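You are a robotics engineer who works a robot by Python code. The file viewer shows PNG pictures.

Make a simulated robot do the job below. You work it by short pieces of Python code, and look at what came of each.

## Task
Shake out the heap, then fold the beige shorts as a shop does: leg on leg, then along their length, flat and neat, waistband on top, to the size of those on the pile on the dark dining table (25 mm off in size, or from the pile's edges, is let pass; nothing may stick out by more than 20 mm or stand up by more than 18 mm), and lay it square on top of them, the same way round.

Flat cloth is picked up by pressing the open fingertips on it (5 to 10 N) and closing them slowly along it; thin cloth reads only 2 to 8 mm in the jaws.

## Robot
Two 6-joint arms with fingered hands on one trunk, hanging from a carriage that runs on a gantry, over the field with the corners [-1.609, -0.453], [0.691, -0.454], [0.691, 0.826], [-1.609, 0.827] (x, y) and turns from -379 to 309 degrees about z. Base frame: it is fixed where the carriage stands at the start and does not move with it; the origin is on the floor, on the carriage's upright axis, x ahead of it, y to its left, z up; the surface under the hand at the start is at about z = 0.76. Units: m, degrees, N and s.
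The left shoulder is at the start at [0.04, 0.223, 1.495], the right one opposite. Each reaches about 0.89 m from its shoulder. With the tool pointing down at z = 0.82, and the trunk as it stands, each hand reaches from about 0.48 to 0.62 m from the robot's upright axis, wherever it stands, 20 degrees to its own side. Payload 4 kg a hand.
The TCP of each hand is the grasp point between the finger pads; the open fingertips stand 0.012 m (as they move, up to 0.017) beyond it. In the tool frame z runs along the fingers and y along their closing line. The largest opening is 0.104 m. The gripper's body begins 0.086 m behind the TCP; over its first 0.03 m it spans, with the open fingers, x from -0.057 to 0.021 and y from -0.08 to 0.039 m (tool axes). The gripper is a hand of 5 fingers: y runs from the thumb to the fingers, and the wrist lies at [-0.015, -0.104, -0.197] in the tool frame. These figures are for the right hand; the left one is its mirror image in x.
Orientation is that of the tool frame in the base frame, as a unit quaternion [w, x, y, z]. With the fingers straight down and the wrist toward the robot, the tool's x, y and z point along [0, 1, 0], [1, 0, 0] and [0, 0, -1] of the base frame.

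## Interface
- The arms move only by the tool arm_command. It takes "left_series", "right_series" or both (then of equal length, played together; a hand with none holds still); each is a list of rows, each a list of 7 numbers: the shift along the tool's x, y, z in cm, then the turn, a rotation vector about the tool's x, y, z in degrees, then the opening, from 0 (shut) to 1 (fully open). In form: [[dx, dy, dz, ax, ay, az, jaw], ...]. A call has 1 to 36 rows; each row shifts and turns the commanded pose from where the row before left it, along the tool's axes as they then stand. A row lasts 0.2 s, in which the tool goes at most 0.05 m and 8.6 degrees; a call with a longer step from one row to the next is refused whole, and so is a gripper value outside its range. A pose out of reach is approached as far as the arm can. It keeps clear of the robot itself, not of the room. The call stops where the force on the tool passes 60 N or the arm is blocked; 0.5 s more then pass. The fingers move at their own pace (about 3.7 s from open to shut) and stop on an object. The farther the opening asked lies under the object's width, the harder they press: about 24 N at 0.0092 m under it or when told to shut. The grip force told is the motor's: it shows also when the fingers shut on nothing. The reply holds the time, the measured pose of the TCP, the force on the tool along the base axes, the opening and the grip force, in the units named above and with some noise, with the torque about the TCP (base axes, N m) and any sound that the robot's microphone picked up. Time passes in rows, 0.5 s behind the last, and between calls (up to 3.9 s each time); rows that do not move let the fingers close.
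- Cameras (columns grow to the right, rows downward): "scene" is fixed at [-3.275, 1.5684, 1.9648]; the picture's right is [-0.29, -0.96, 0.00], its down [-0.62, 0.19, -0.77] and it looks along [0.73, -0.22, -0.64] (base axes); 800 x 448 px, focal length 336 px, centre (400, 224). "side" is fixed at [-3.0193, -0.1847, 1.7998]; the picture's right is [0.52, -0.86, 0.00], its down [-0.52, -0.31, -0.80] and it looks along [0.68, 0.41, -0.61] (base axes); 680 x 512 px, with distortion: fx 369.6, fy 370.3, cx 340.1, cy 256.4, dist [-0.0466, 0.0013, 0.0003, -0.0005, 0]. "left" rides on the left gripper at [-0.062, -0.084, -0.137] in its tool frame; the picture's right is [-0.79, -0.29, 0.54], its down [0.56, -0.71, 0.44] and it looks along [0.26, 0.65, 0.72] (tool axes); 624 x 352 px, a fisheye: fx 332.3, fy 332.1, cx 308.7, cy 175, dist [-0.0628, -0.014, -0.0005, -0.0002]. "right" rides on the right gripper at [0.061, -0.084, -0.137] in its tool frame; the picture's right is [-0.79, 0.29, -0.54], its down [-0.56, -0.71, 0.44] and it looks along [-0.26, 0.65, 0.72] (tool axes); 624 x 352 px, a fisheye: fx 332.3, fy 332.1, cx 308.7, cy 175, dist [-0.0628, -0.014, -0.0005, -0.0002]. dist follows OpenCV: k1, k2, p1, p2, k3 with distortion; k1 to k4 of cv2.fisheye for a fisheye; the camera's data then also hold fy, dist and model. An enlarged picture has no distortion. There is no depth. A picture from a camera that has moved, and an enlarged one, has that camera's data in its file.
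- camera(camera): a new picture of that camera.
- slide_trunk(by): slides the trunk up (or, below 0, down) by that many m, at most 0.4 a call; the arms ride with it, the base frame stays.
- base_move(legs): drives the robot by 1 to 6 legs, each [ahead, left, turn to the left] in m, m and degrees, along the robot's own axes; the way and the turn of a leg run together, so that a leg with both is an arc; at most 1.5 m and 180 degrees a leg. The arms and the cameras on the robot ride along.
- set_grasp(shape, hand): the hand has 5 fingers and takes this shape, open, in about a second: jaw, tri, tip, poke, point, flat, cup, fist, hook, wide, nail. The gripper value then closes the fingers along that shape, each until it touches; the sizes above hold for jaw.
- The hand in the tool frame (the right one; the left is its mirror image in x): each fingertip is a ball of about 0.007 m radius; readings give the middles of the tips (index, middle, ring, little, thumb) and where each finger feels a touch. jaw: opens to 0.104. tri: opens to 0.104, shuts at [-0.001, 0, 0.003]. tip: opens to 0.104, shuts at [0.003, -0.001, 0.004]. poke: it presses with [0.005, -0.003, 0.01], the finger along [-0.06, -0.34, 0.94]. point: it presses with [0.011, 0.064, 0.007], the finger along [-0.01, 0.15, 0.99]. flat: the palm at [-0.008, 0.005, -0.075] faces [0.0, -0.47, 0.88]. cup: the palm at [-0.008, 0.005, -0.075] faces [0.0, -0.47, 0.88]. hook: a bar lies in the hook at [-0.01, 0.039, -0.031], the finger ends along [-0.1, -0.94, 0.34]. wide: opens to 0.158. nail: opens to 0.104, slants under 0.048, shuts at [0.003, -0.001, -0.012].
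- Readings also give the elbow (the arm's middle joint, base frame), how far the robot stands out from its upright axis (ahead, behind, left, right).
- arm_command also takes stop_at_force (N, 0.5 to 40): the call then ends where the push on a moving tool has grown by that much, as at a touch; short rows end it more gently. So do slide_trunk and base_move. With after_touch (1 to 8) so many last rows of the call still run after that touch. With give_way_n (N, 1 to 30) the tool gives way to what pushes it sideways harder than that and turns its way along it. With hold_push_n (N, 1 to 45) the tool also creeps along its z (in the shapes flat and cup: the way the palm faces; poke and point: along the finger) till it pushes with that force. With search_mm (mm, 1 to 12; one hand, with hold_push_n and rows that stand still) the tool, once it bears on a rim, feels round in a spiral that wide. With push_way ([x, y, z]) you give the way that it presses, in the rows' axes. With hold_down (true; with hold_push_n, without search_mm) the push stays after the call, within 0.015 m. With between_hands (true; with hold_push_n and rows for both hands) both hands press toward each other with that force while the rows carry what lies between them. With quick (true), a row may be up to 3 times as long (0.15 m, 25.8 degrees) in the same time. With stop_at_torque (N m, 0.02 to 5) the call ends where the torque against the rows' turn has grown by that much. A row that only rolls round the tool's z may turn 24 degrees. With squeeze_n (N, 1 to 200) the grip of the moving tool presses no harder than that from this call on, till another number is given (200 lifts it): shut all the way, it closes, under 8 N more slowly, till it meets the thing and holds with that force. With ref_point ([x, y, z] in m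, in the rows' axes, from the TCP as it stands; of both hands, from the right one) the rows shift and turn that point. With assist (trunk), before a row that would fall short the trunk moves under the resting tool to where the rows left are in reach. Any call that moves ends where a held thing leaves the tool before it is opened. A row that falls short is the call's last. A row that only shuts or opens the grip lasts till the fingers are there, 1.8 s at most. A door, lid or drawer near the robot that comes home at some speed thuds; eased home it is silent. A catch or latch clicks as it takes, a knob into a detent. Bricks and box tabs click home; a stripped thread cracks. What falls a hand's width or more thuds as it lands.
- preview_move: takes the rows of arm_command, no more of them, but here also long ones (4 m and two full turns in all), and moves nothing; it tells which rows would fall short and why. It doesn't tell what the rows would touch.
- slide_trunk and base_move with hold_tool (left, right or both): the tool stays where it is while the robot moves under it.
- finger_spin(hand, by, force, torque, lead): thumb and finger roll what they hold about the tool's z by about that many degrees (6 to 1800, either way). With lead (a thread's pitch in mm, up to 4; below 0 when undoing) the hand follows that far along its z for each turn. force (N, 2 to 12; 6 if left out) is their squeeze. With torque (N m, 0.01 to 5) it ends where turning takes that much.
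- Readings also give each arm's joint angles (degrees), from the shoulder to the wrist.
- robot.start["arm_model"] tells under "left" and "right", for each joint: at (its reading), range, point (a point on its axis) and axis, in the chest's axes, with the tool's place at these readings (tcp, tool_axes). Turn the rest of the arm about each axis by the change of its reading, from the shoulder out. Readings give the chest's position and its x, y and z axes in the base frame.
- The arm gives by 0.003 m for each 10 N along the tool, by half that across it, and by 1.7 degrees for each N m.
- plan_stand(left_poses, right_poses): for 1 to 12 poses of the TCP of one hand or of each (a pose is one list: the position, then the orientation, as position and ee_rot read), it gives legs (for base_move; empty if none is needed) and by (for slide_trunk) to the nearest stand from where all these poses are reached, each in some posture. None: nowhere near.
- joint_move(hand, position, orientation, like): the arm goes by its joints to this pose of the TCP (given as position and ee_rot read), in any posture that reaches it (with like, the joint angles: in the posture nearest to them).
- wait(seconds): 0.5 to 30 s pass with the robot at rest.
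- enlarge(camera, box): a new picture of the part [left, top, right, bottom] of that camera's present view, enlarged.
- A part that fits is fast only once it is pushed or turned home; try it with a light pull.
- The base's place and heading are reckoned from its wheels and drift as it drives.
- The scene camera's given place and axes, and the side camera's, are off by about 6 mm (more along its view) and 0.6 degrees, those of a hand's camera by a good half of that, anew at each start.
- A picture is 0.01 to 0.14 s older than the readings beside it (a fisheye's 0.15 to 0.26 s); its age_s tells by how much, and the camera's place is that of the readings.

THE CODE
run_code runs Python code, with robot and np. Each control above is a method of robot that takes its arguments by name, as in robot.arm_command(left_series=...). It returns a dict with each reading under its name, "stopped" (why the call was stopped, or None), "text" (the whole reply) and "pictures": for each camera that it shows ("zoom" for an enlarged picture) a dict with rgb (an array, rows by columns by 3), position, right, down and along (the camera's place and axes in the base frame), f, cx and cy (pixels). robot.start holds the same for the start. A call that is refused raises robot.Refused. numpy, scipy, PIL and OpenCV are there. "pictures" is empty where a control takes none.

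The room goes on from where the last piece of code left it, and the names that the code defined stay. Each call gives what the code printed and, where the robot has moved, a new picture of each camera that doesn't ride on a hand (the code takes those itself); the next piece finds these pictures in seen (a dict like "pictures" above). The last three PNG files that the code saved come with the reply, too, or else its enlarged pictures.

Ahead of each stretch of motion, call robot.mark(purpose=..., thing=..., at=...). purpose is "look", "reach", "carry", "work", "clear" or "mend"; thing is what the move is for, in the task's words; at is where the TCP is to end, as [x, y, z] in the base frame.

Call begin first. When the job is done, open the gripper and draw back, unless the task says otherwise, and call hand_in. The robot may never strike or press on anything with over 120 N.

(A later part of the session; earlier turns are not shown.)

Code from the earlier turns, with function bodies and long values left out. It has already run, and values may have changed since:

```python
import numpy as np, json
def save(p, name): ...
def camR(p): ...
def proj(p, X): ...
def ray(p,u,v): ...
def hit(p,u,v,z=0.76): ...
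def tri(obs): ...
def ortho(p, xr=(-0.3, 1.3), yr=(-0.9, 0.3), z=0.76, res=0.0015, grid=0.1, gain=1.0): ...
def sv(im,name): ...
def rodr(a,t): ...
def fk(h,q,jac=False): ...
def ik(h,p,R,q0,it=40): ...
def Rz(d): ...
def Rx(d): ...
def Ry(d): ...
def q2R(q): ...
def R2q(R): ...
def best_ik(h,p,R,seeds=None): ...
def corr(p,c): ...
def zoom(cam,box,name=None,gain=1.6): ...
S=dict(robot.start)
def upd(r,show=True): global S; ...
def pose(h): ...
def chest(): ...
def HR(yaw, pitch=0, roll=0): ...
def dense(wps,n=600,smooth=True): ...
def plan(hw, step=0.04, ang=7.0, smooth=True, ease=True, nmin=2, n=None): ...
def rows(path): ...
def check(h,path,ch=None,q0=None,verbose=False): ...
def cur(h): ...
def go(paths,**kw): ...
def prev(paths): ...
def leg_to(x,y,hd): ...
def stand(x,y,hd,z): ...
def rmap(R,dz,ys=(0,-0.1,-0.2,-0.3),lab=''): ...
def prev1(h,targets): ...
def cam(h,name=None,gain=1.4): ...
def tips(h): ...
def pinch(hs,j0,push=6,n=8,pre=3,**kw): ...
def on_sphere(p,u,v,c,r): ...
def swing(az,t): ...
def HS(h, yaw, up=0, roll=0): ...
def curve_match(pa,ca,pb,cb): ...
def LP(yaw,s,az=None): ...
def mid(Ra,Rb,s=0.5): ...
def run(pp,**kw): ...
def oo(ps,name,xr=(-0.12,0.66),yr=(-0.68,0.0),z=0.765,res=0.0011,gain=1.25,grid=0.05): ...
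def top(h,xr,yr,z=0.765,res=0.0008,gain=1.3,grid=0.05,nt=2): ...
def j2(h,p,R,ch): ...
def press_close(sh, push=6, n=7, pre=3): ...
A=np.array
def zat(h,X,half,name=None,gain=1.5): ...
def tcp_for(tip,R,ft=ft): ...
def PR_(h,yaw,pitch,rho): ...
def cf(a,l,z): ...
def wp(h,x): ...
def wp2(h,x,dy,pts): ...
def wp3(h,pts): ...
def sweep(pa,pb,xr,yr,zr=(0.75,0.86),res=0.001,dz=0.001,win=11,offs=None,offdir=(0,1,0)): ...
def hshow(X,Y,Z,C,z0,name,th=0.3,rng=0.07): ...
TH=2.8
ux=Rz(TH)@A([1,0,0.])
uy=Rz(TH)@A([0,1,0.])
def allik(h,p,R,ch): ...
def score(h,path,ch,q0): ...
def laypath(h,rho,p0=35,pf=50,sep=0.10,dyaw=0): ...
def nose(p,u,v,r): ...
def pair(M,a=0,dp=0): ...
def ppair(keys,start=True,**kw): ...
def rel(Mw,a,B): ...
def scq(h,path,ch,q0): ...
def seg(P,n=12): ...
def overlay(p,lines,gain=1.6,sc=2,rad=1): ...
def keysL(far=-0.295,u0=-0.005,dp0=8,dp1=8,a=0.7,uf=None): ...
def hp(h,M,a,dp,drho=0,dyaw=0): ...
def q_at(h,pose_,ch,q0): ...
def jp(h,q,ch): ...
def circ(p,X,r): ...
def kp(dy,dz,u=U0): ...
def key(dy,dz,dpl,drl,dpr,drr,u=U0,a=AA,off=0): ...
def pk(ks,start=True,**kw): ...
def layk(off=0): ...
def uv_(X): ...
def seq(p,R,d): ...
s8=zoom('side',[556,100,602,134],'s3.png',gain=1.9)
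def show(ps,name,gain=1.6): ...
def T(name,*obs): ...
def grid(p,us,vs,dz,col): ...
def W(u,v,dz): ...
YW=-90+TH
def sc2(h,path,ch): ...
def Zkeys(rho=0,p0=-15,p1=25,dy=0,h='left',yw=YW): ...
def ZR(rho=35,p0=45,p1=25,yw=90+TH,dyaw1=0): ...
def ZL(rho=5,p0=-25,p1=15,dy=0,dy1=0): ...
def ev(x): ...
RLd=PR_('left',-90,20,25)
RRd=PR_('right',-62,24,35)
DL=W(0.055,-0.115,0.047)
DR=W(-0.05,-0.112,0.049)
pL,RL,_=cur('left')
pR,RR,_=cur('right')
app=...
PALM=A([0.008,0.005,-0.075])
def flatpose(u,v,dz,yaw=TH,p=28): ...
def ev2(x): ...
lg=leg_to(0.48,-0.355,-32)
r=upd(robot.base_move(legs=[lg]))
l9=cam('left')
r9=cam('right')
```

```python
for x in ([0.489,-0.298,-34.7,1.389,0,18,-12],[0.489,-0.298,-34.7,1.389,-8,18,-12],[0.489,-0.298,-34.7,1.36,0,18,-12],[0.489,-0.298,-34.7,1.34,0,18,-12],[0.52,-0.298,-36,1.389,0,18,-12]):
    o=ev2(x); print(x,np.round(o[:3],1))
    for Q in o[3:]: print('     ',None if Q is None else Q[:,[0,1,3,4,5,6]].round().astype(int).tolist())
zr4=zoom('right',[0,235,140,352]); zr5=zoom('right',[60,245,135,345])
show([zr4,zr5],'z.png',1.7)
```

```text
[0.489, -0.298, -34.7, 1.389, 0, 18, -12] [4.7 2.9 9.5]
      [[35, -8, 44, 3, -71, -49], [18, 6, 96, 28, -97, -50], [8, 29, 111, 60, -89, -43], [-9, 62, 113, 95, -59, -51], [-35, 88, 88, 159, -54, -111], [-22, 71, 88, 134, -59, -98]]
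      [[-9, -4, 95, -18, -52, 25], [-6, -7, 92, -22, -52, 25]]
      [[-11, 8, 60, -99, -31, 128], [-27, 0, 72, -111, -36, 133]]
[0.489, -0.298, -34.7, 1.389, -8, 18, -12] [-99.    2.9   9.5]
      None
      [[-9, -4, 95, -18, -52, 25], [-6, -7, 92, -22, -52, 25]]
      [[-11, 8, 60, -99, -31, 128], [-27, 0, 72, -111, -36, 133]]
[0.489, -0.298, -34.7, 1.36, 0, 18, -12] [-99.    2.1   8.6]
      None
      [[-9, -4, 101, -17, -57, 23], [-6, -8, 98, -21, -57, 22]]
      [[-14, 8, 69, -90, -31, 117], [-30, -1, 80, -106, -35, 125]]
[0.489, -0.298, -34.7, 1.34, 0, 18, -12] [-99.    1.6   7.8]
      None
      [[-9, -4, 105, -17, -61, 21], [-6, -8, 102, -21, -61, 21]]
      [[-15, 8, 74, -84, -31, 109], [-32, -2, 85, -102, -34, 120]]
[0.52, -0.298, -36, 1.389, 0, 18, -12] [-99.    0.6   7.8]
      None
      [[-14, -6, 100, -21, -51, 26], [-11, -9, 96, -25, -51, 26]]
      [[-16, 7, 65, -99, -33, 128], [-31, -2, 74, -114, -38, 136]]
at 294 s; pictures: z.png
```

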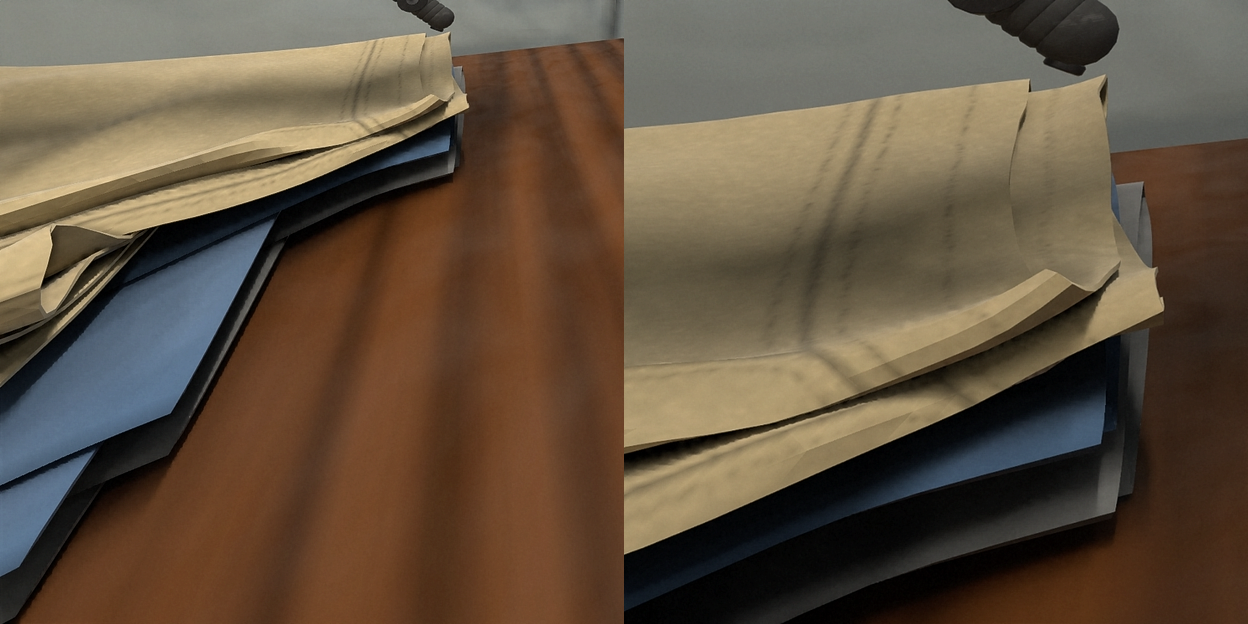

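```python
for nm,p,uv,dz in (('blue W-',zr5,(479,443),0.001),('blue H up',zr4,(172,413),-0.006),('blue H low',zr4,(20,566),-0.010),('packet W- inner',zr5,(539,315),0.021),('packet W+ 2',zr5,(482,76),0.026),('packet W+ 1',zr5,(405,80),0.027)):
    print(nm,uv_(hit(p,*uv,0.785+dz)))
print(uv_(tri([(zr5,479,443),(s8,570,345)])),uv_(tri([(zr4,172,413),(s8,448,385)])),uv_(tri([(zr4,20,566),(s8,423,397)])))
sa=zoom('side',[570,85,625,128]); ca=zoom('scene',[440,38,480,62])
TT=np.vstack([tips('left'),tips('right')])
sv(np.hstack([overlay(sa,[(TT,(255,0,0))],sc=1,rad=3,gain=2.2)[:448],overlay(ca,[(TT,(255,0,0))],sc=1,rad=3,gain=2.2)[:448]]),'a.png')
```

```text
blue W- [-0.061 -0.269  0.001]
blue H up [-0.152 -0.202 -0.006]
blue H low [-0.169 -0.189 -0.01 ]
packet W- inner [-0.052 -0.278  0.021]
packet W+ 2 [ 0.13  -0.267  0.026]
packet W+ 1 [ 0.129 -0.246  0.027]
[-0.07  -0.267  0.007] [-0.151 -0.201 -0.005] [-0.169 -0.188 -0.009]
at 294 s; pictures: a.png
```

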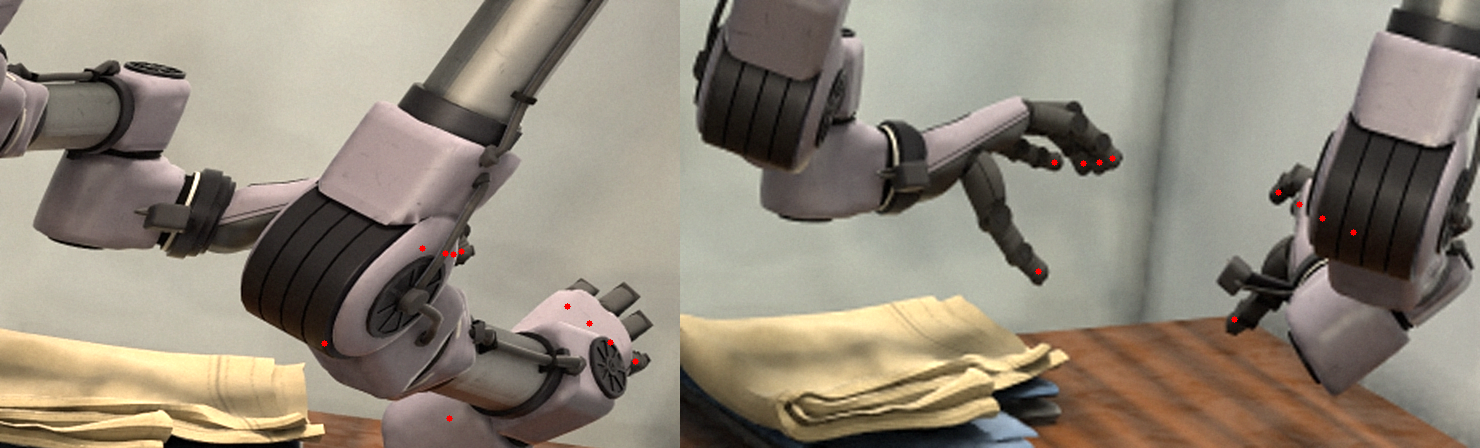

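```python
RD=HR(-16); DP=W(-0.002,-0.112,0.05)
pL,RL,_=cur('left')
app=plan({'left':[cur('left'),(W(0.0,-0.17,0.115),mid(RL,RD,0.7),0.85),(DP,RD,0.9)]},step=0.022,ang=6)
print(len(app['left'])); print(check('left',app['left'],verbose=True))
r=run(app)
if r is not None and not r['stopped']:
    p,R,j=cur('left'); r=go({'left':[(p+A([0,0,-0.004*k]),R,0.9) for k in range(8)]},stop_at_force=5)
print(tips('left').round(3)); print([l for l in S['text'].split('\n') if 'touch' in l])
s10=zoom('side',[556,100,602,134],'s3.png',gain=1.9); c10=zoom('scene',[432,48,466,70],'c3.png',gain=2.0)
```

```text
17
[ 1.008 -0.478  0.902] [  8.  14.   0.  76. 102. -55. -71.] 0.0
[ 1.008 -0.475  0.902] [  7.  14.   0.  79. 100. -53. -68.] 0.0
[ 1.008 -0.467  0.902] [  4.  14.   0.  85.  94. -49. -62.] 0.0
[ 1.008 -0.455  0.902] [  0.  14.   0.  91.  85. -45. -52.] 0.0
[ 1.008 -0.444  0.902] [ -2.  13.   0.  96.  74. -43. -42.] 0.0
[ 1.008 -0.432  0.902] [ -5.  11.   0. 101.  62. -42. -32.] 0.0
[ 1.007 -0.42   0.901] [ -7.   9.   0. 104.  51. -43. -23.] 0.0
[ 1.007 -0.408  0.901] [ -8.   7.   0. 107.  40. -44. -15.] 0.0
[ 1.006 -0.395  0.901] [ -9.   5.   0. 109.  30. -46.  -8.] 0.0
[ 1.006 -0.383  0.901] [-10.   4.   0. 110.  21. -49.  -3.] 0.0
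[ 1.005 -0.37   0.9  ] [-10.   2.   0. 111.  13. -52.   2.] 0.0
[ 1.004 -0.357  0.898] [-10.   0.   0. 111.   6. -55.   7.] 0.0
[ 1.003 -0.343  0.887] [-10.  -1.   0. 110.  -1. -56.  10.] 0.0
[ 1.002 -0.33   0.87 ] [-10.  -2.   0. 107.  -6. -56.  14.] 0.0
[ 1.001 -0.318  0.853] [-10.  -3.   0. 104. -11. -56.  18.] 0.0
[ 1.    -0.31   0.841] [-10.  -3.   0. 101. -15. -56.  21.] 0.0
[ 1.    -0.306  0.835] [-10.  -3.   0. 100. -16. -56.  22.] 0.0002
{'margin': np.float64(19.7), 'err': np.float64(0.0002), 'dq': np.float64(11.6), 'q': array([ -9.7,  -3.3,   0. , 100.2, -16.4, -55.6,  22.2]), 'elmin': array([ 0.614, -0.138,  1.045]), 'elmax': array([ 0.762, -0.084,  1.064])}
t 298.0 stopped None base [0.4888, -0.2963, -34.7] chest [0.4889, -0.298, 1.3894]
  left [0.9997, -0.3066, 0.835] F [0.3, -0.4, 0.4] w 0.0917 g 0.0 q [-9.6, -3.4, 0.0, 100.1, -16.5, -55.7, 22.2] el [0.615, -0.139, 1.046]
  right [0.8302, -0.5618, 0.9035] F [-0.3, -1.3, 0.8] w 0.0826 g 0.1 q [-20.8, -10.3, 0.0, 94.9, 129.2, -26.7, -112.0] el [0.354, -0.401, 1.062]
t 300.1 stopped stopped in row 7 (left hand): the force on the tool changed by as much as was asked; the commanded pose now lies on the row's line, as far along as the tool got base [0.4888, -0.2963, -34.7] chest [0.489, -0.2979, 1.3894]
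  left [1.0008, -0.3062, 0.8123] F [-0.6, 0.2, 4.1] w 0.0963 g 0.0 q [-9.3, -3.0, 0.0, 95.4, -17.2, -51.2, 23.9] el [0.617, -0.138, 1.045]
  right [0.8304, -0.5618, 0.9035] F [-0.2, -1.3, 0.8] w 0.0826 g 0.0 q [-20.8, -10.3, 0.0, 94.9, 129.2, -26.7, -112.0] el [0.355, -0.401, 1.062]
[[ 1.049 -0.33   0.807]
 [ 1.054 -0.311  0.808]
 [ 1.061 -0.291  0.812]
 [ 1.065 -0.268  0.828]
 [ 0.947 -0.291  0.809]]
[]
at 300 s; pictures: scene, side, s3.png, c3.png
```

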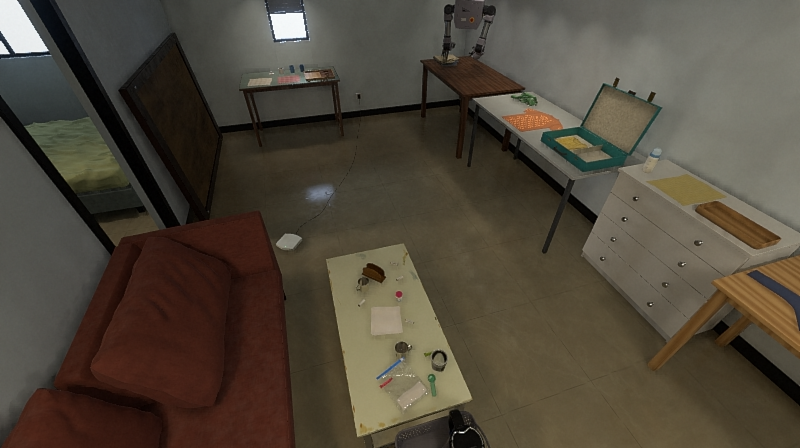

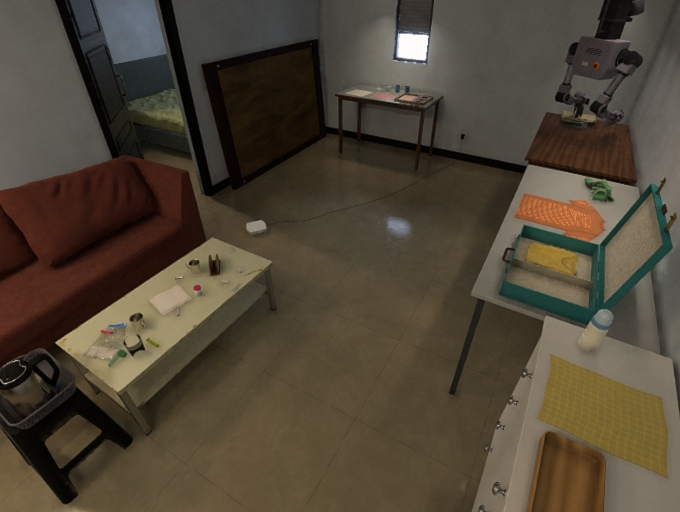

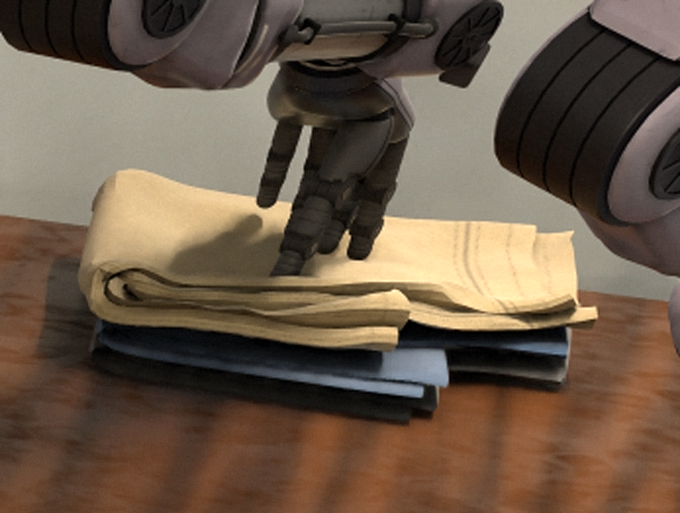

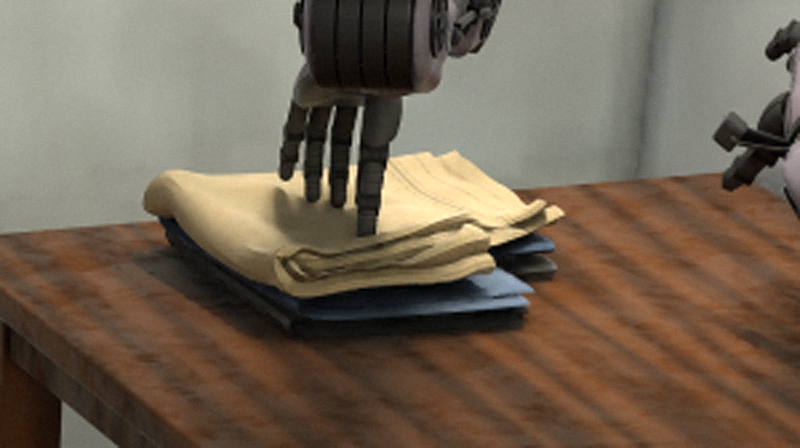

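```python
robot.mark(purpose='work',thing='slide the beige shorts on the pile toward the waistband side',at=[0.997,-0.337,0.812])
p,R,j=cur('left'); d=-0.003*ux-0.015*uy
r=go({'left':[(p+d*f,R,0.9) for f in (0,0,0,0.15,0.4,0.7,1.0,1.0)]},hold_push_n=8)
s11=zoom('side',[556,100,602,134],'s3.png',gain=1.9); c11=zoom('scene',[432,48,466,70],'c3.png',gain=2.0)
```

```text
t 301.9 stopped None base [0.4888, -0.2962, -34.7] chest [0.4893, -0.2975, 1.3894]
  left [1.0, -0.3194, 0.8112] F [0.3, 3.4, 6.8] w 0.0936 g 1.2 q [-8.2, -5.1, 0.0, 93.8, -19.7, -50.7, 24.1] el [0.616, -0.152, 1.046]
  right [0.8309, -0.5612, 0.9035] F [-0.2, -1.1, 0.9] w 0.0826 g 0.1 q [-20.8, -10.3, 0.0, 94.9, 129.2, -26.7, -112.0] el [0.355, -0.401, 1.062]
at 302 s; pictures: scene, side, s3.png, c3.png
```

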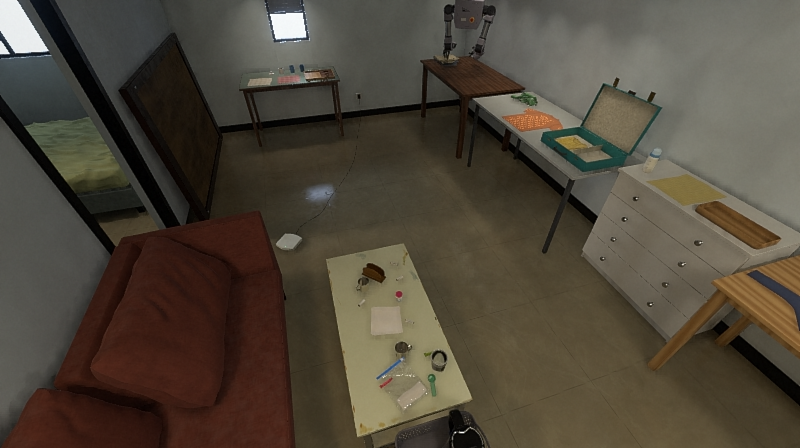

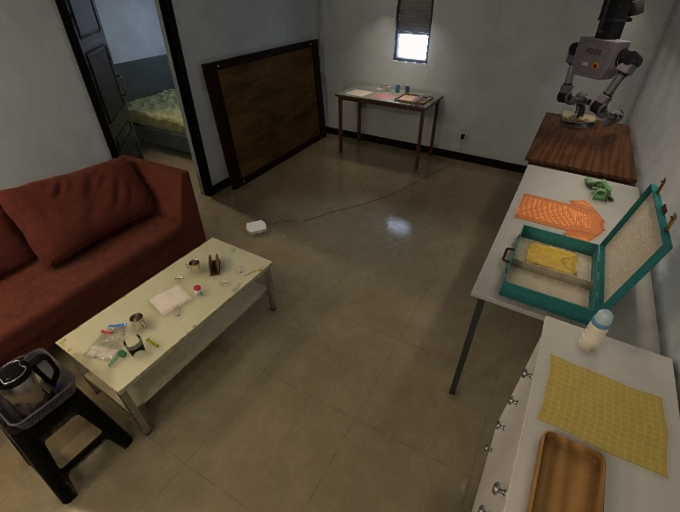

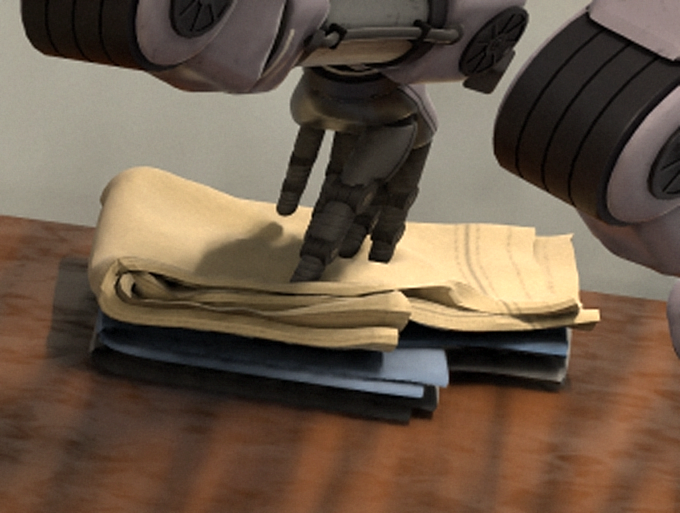

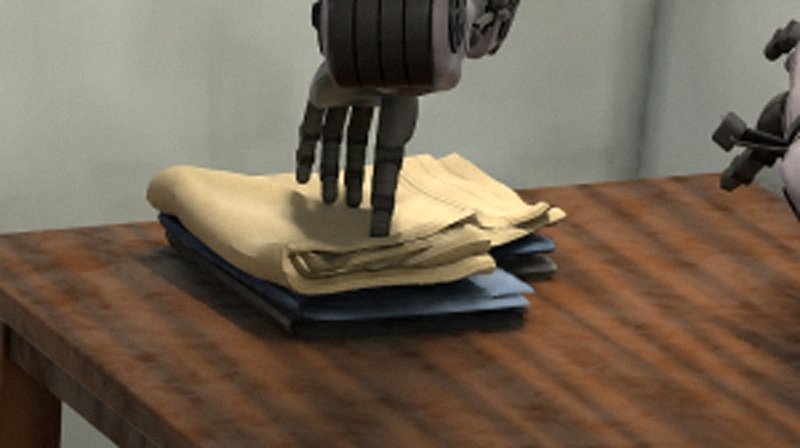

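```python
robot.mark(purpose='mend',thing='slide the top layer of the beige shorts back',at=[1.001,-0.305,0.812])
p,R,j=cur('left'); d=0.001*ux+0.0165*uy
r=go({'left':[(p+d*f,R,0.9) for f in (0,0.15,0.4,0.7,1.0,1.0)]},hold_push_n=7)
s11=zoom('side',[556,100,602,134],'s3.png',gain=1.9); c11=zoom('scene',[432,48,466,70],'c3.png',gain=2.0)
l9=cam('left'); r9=cam('right')
sv(np.clip(np.hstack([l9['rgb'],r9['rgb']])*1.6,0,255).astype(np.uint8),'lr.png')
```

```text
t 303.3 stopped None base [0.4888, -0.2963, -34.8] chest [0.4892, -0.2985, 1.3895]
  left [1.0001, -0.3073, 0.8107] F [-0.4, -4.1, 7.9] w 0.0928 g 0.3 q [-9.6, -3.0, 0.0, 95.2, -17.2, -50.5, 24.1] el [0.616, -0.137, 1.046]
  right [0.8307, -0.5627, 0.9039] F [-0.1, -1.1, 1.0] w 0.0826 g 0.0 q [-20.8, -10.3, 0.0, 94.9, 129.2, -26.7, -111.9] el [0.354, -0.401, 1.062]
at 303 s; pictures: scene, side, s3.png, c3.png, lr.png
```

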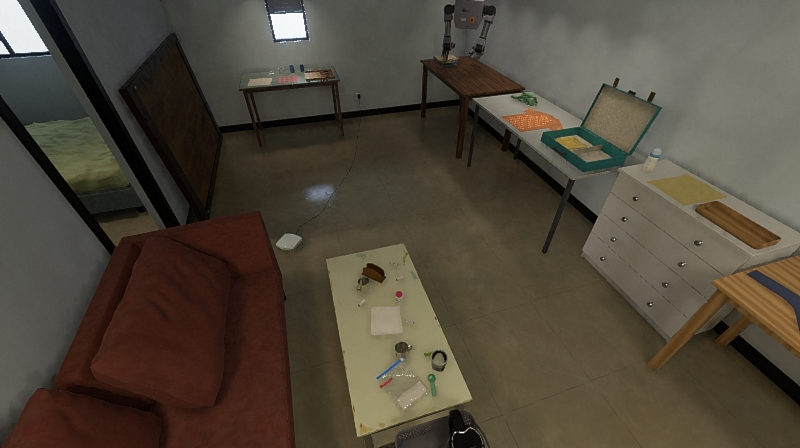

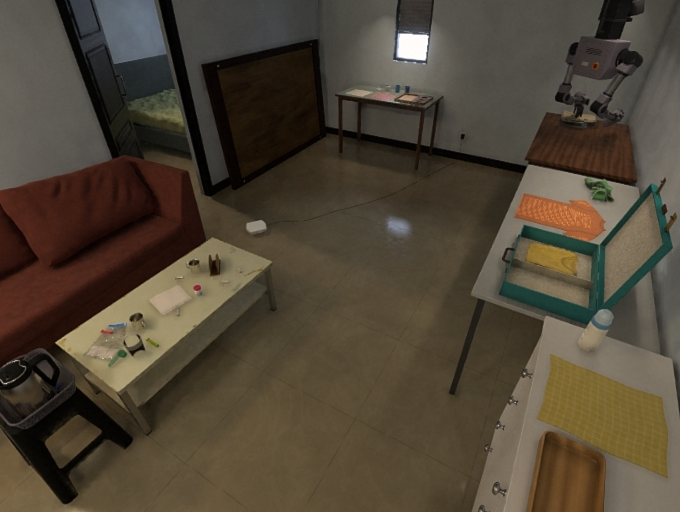

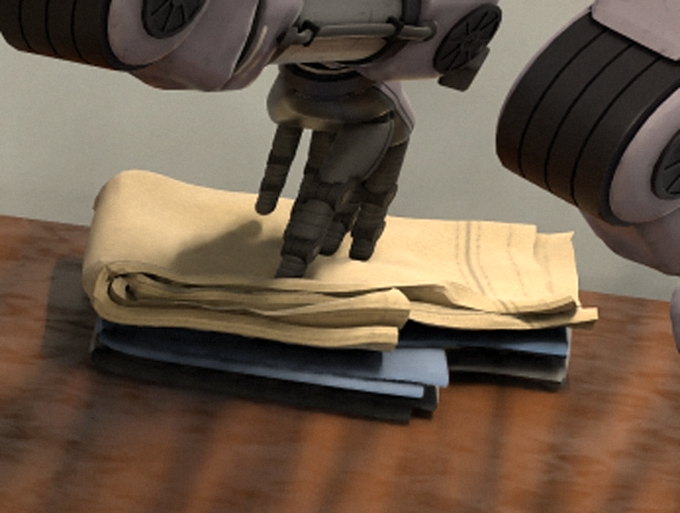

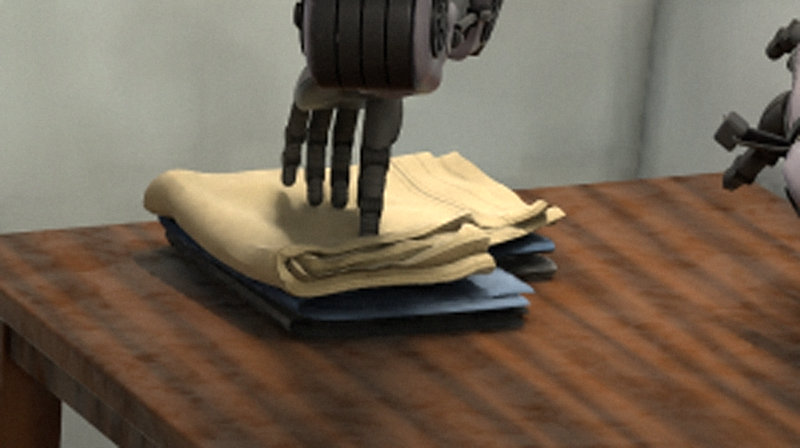

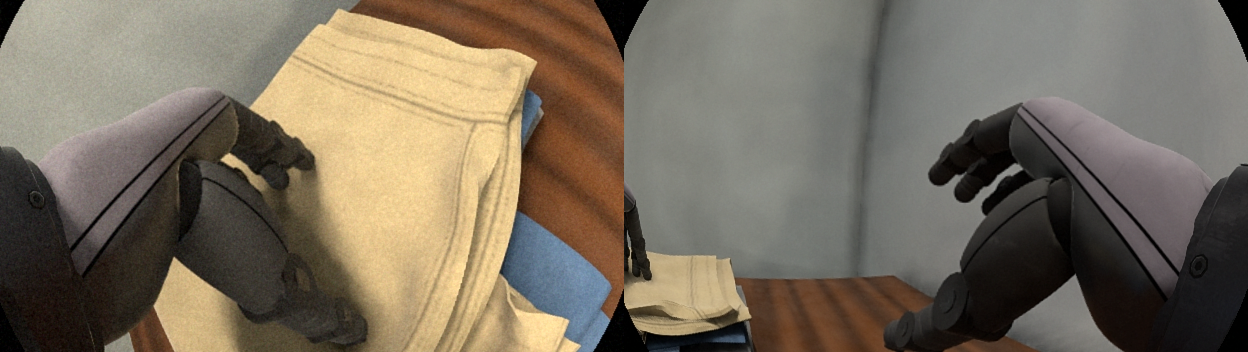

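```python
robot.mark(purpose='work',thing='draw the waist flap of the beige shorts toward the fold to shorten it',at=[0.999,-0.278,0.812])
p,R,j=cur('left'); d=0.015*uy
r=go({'left':[(p+d*f,R,0.9) for f in (0,0.15,0.4,0.7,1.0,1.0)]},hold_push_n=6)
s12=zoom('side',[556,100,602,134],'s3.png',gain=1.9); c12=zoom('scene',[432,48,466,70],'c3.png',gain=2.0)
l10=cam('left'); zr6=zoom('right',[60,245,135,345]); show([zr5,zr6],'z.png',1.7)
```

```text
t 304.5 stopped None base [0.4888, -0.2963, -34.8] chest [0.4893, -0.2983, 1.3894]
  left [0.9989, -0.2916, 0.811] F [0.9, -3.4, 5.9] w 0.093 g 0.0 q [-11.2, -1.1, 0.0, 96.8, -15.4, -50.5, 24.2] el [0.615, -0.122, 1.046]
  right [0.8309, -0.5624, 0.9038] F [-0.3, -1.1, 1.0] w 0.0826 g 0.0 q [-20.8, -10.3, 0.0, 94.9, 129.2, -26.7, -111.9] el [0.354, -0.401, 1.062]
at 305 s; pictures: scene, side, s3.png, c3.png, z.png
```

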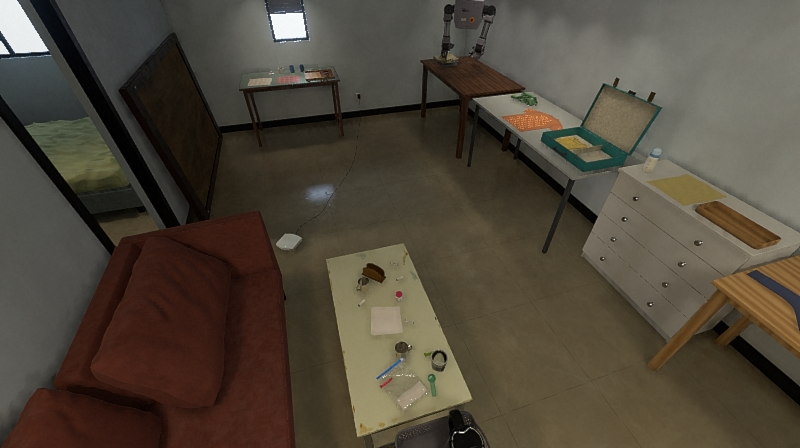

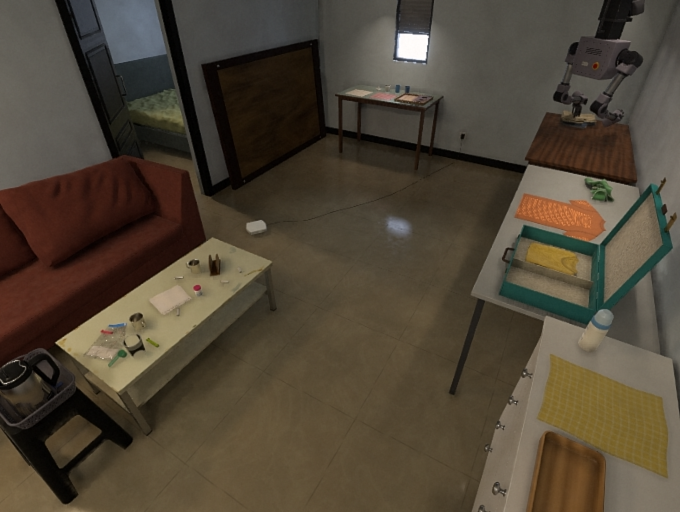

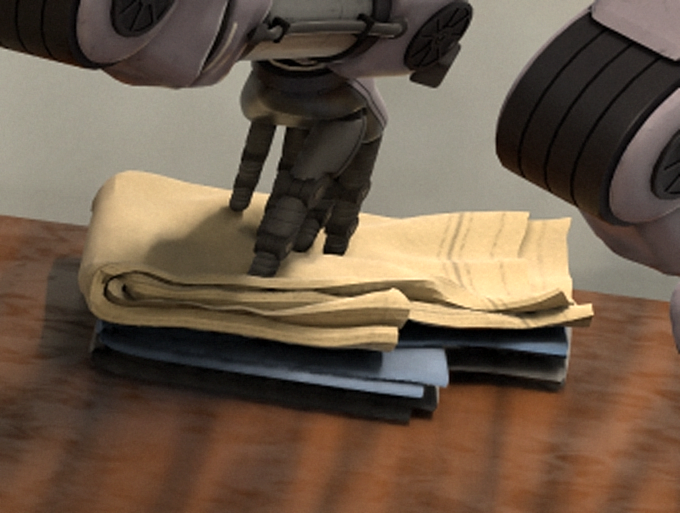

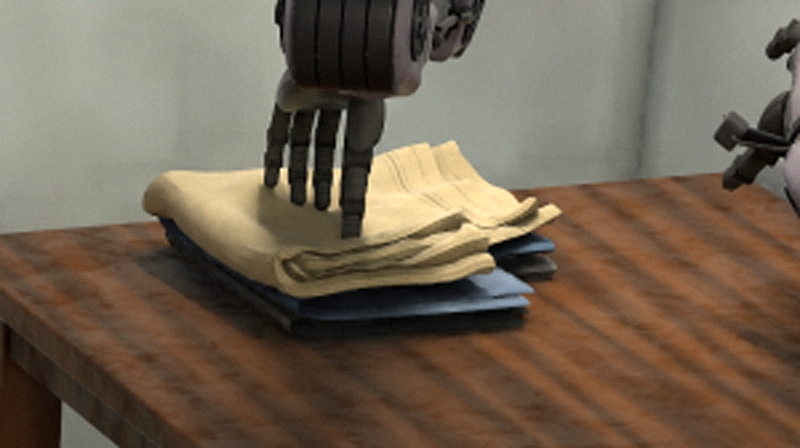

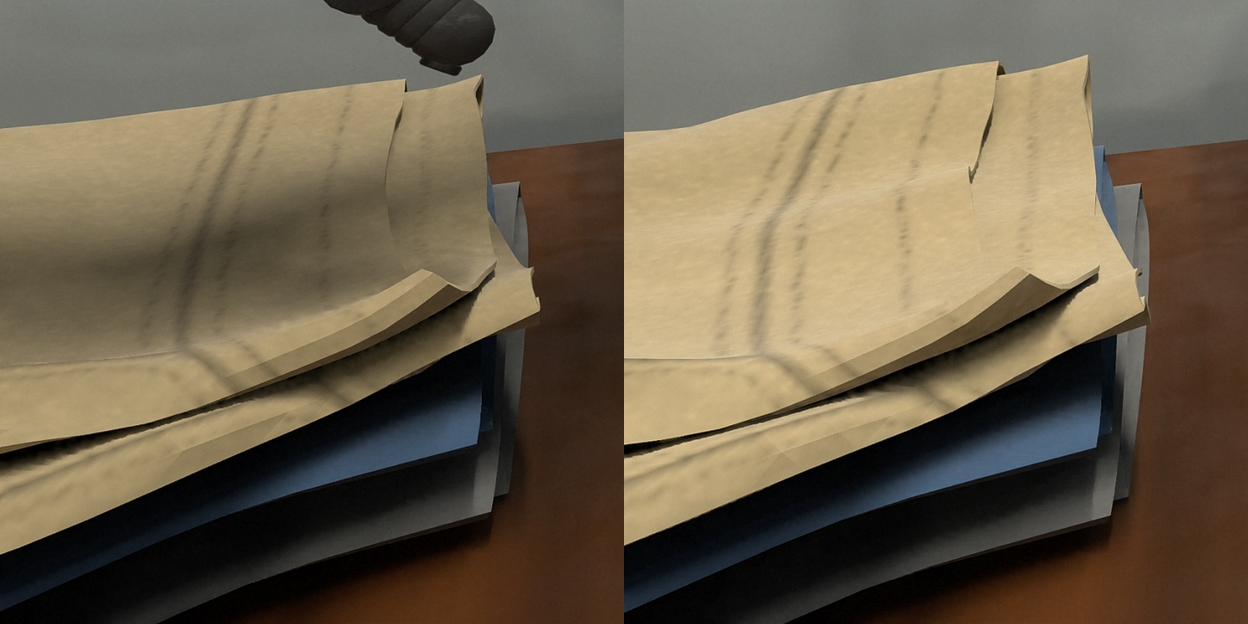

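```python
robot.mark(purpose='mend',thing='slide the top layer of the beige shorts back',at=[1.0,-0.304,0.812])
p,R,j=cur('left'); d=-0.0135*uy
r=go({'left':[(p+d*f,R,0.9) for f in (0,0.15,0.4,0.7,1.0,1.0)]},hold_push_n=6)
l10=cam('left'); zr6=zoom('right',[60,245,135,345])
im=top('left',(0.93,1.17),(-0.52,-0.36),z=0.803,res=0.0004,gain=1.2,grid=0.02); sv(im,'t.png')
show([zr5,zr6],'z.png',1.7)
```

```text
t 306.0 stopped None base [0.4888, -0.2962, -34.7] chest [0.4894, -0.2975, 1.3894]
  left [0.9995, -0.3014, 0.8107] F [0.5, 3.4, 6.6] w 0.0928 g 0.6 q [-10.0, -2.8, 0.0, 95.5, -17.4, -50.7, 24.2] el [0.615, -0.134, 1.046]
  right [0.8309, -0.561, 0.9036] F [-0.2, -1.1, 1.0] w 0.0826 g 0.1 q [-20.8, -10.3, 0.0, 94.9, 129.2, -26.7, -112.0] el [0.355, -0.401, 1.062]
at 306 s; pictures: scene, side, t.png, z.png
```

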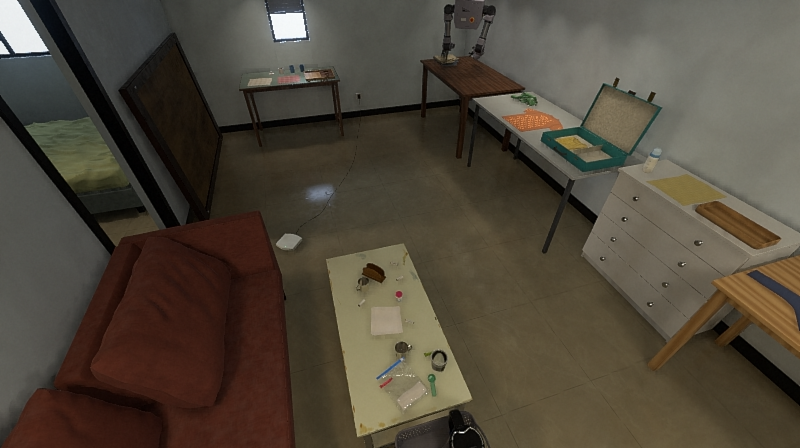

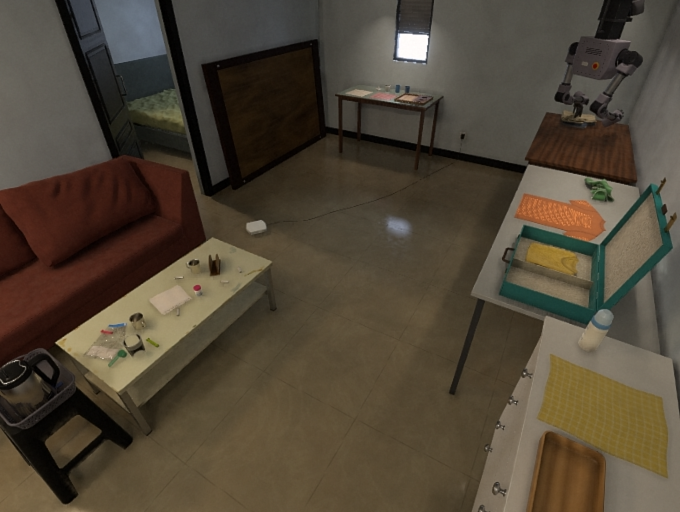

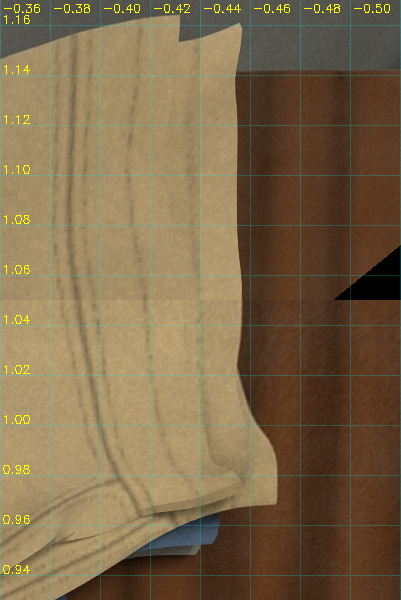

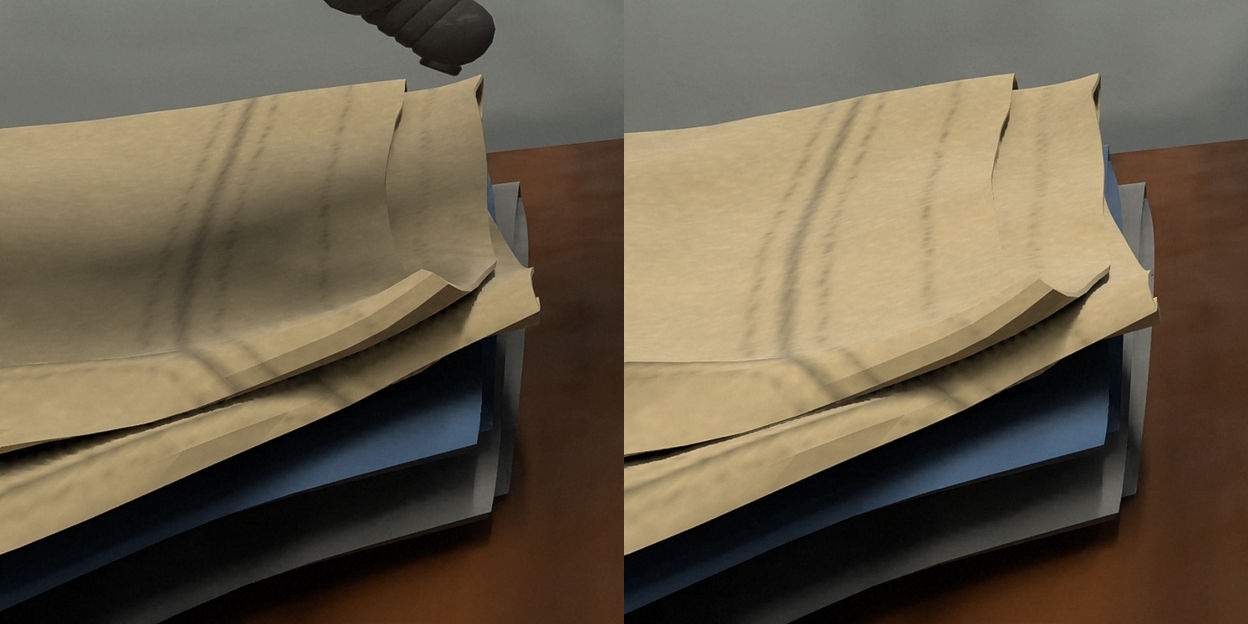

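```python
zl6=zoom('left',[300,0,560,150]); show([zl6,zr6],'z.png',1.25)
```

```text
at 306 s; pictures: z.png
```

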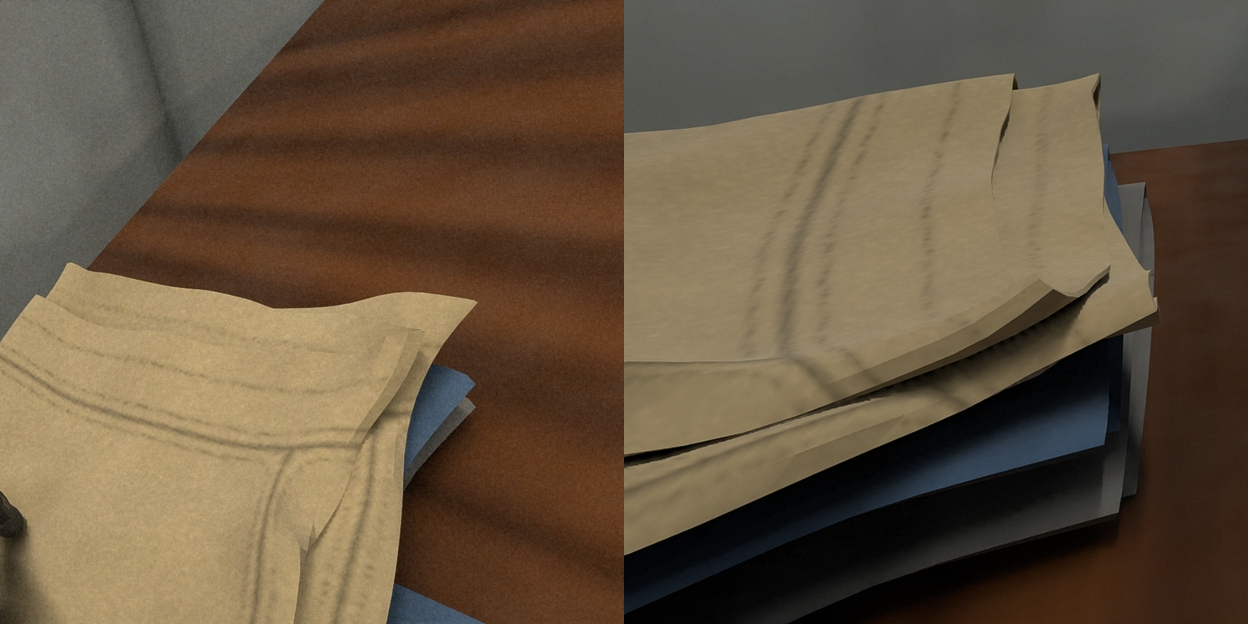

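```python
T('W+2',(zl6,72,264),(zr6,475,74)); T('W+1',(zl6,37,296),(zr6,389,74)); T('W-3',(zl6,477,301),(zr6,534,320)); T('blue',(zl6,475,385),(zr6,481,443)); T('kink',(zl6,272,308),(zr6,483,207))
ca_=[(110,277),(160,284),(220,292),(255,302)]
for X in curve_match(zl6,ca_,zr6,[(475,74),(476,115),(479,145),(480,180),(483,207)]): print(uv_(X))
ca_=[(310,308),(360,302),(400,293)]
for X in curve_match(zl6,ca_,zr6,[(483,207),(500,236),(520,268),(527,272),(534,300)]): print(uv_(X))
print('stitch')
for X in curve_match(zl6,[(20,370),(100,408),(180,430),(260,444)],zr6,[(240,97),(215,140),(190,190),(172,240),(165,300),(160,350)]): print(uv_(X))
```

```text
W+2 [ 0.137 -0.264  0.024] [0.0009 0.0009]
W+1 [ 0.141 -0.24   0.026] [0.0009 0.0009]
W-3 [-0.04  -0.277  0.015] [0.0002 0.0002]
blue [-0.048 -0.268 -0.007] [0.001 0.001]
kink [ 0.018 -0.265  0.018] [0.0032 0.0032]
(110, 277) [ 1.1217 -0.4542  0.8013] 0.0002 [476. 119.]
(160, 284) [ 1.0877 -0.4567  0.8004] 0.0001 [479. 154.]
(220, 292) [ 1.0539 -0.4589  0.8003] 0.0001 [481. 192.]
(255, 302) [ 1.0362 -0.4589  0.8012] 0.0017 [483. 207.]
[ 0.112 -0.266  0.016]
[ 0.078 -0.267  0.015]
[ 0.044 -0.267  0.015]
[ 0.027 -0.267  0.016]
(310, 308) [ 1.0246 -0.4719  0.786 ] 0.0001 [528. 277.]
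(360, 302) [ 1.0045 -0.4719  0.7932] 0.0001 [530. 283.]
(400, 293) [ 0.9907 -0.4714  0.8005] 0.0 [529. 279.]
[ 0.015 -0.279  0.001]
[-0.006 -0.278  0.008]
[-0.019 -0.277  0.015]
stitch
(20, 370) [ 1.1252 -0.3885  0.8019] 0.0002 [217. 136.]
(100, 408) [ 1.065  -0.393   0.7959] 0.0001 [175. 231.]
(180, 430) [ 1.0232 -0.4006  0.7947] 0.0001 [165. 302.]
(260, 444) [ 0.9908 -0.407   0.7982] 0.0001 [160. 350.]
[ 0.119 -0.201  0.017]
[ 0.059 -0.202  0.011]
[ 0.017 -0.208  0.01 ]
[-0.016 -0.212  0.013]
at 306 s; pictures: none, as the robot has not moved
```

```python
robot.mark(purpose='reach',thing='the waistband of the beige shorts',at=[1.049,-0.445,0.808])
RW=PR_('left',YW,-6,0); PW=W(0.04,-0.254,0.035)
pL,RL,_=cur('left')
app=plan({'left':[cur('left'),(pL+A([0.002,-0.005,0.028]),RL,0.85),(W(0.025,-0.19,0.068),mid(RL,RW,0.65),0.55),(PW+A([0,0,0.012]),RW,0.5),(PW,RW,0.5)]},step=0.02,ang=6)
print(len(app['left'])); print(check('left',app['left']))
r=run(app)
if r is not None and not r['stopped']:
    p,R,j=cur('left'); r=go({'left':[(p+A([0,0,-0.003*k]),R,0.5) for k in range(7)]},stop_at_force=3)
print([uv_(t) for t in tips('left')])
s10=zoom('side',[570,100,616,134],'s3.png',gain=1.9)
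zr7=zoom('right',[50,215,170,345]); l11=cam('left'); show([zr7],'z.png',1.7); show([l11],'l.png',1.3)
```

```text
18
{'margin': np.float64(19.8), 'err': np.float64(0.0001), 'dq': np.float64(6.7), 'q': array([ 21.7,  -0.9,   0. ,  68.8,  24.5, -72.1, -56.1]), 'elmin': array([ 0.615, -0.23 ,  1.044]), 'elmax': array([ 0.774, -0.134,  1.081])}
t 307.3 stopped stopped in row 4 (left hand): the held thing left the tool; the commanded pose is now the measured one base [0.4888, -0.2962, -34.7] chest [0.489, -0.2979, 1.3894]
  left [1.0027, -0.3154, 0.8412] F [0.1, 0.1, 0.5] w 0.0858 g 0.0 q [-8.4, -2.3, 0.0, 101.5, -10.0, -57.3, 13.0] el [0.624, -0.137, 1.045]
  right [0.8303, -0.5617, 0.9036] F [-0.6, -1.1, 1.0] w 0.0826 g 0.0 q [-20.8, -10.3, 0.0, 94.9, 129.2, -26.7, -111.9] el [0.354, -0.401, 1.062]
[array([ 0.038, -0.152,  0.05 ]), array([ 0.048, -0.134,  0.052]), array([ 0.057, -0.117,  0.056]), array([ 0.067, -0.095,  0.07 ]), array([-0.045, -0.1  ,  0.053])]
at 307 s; pictures: scene, side, s3.png, z.png, l.png
```

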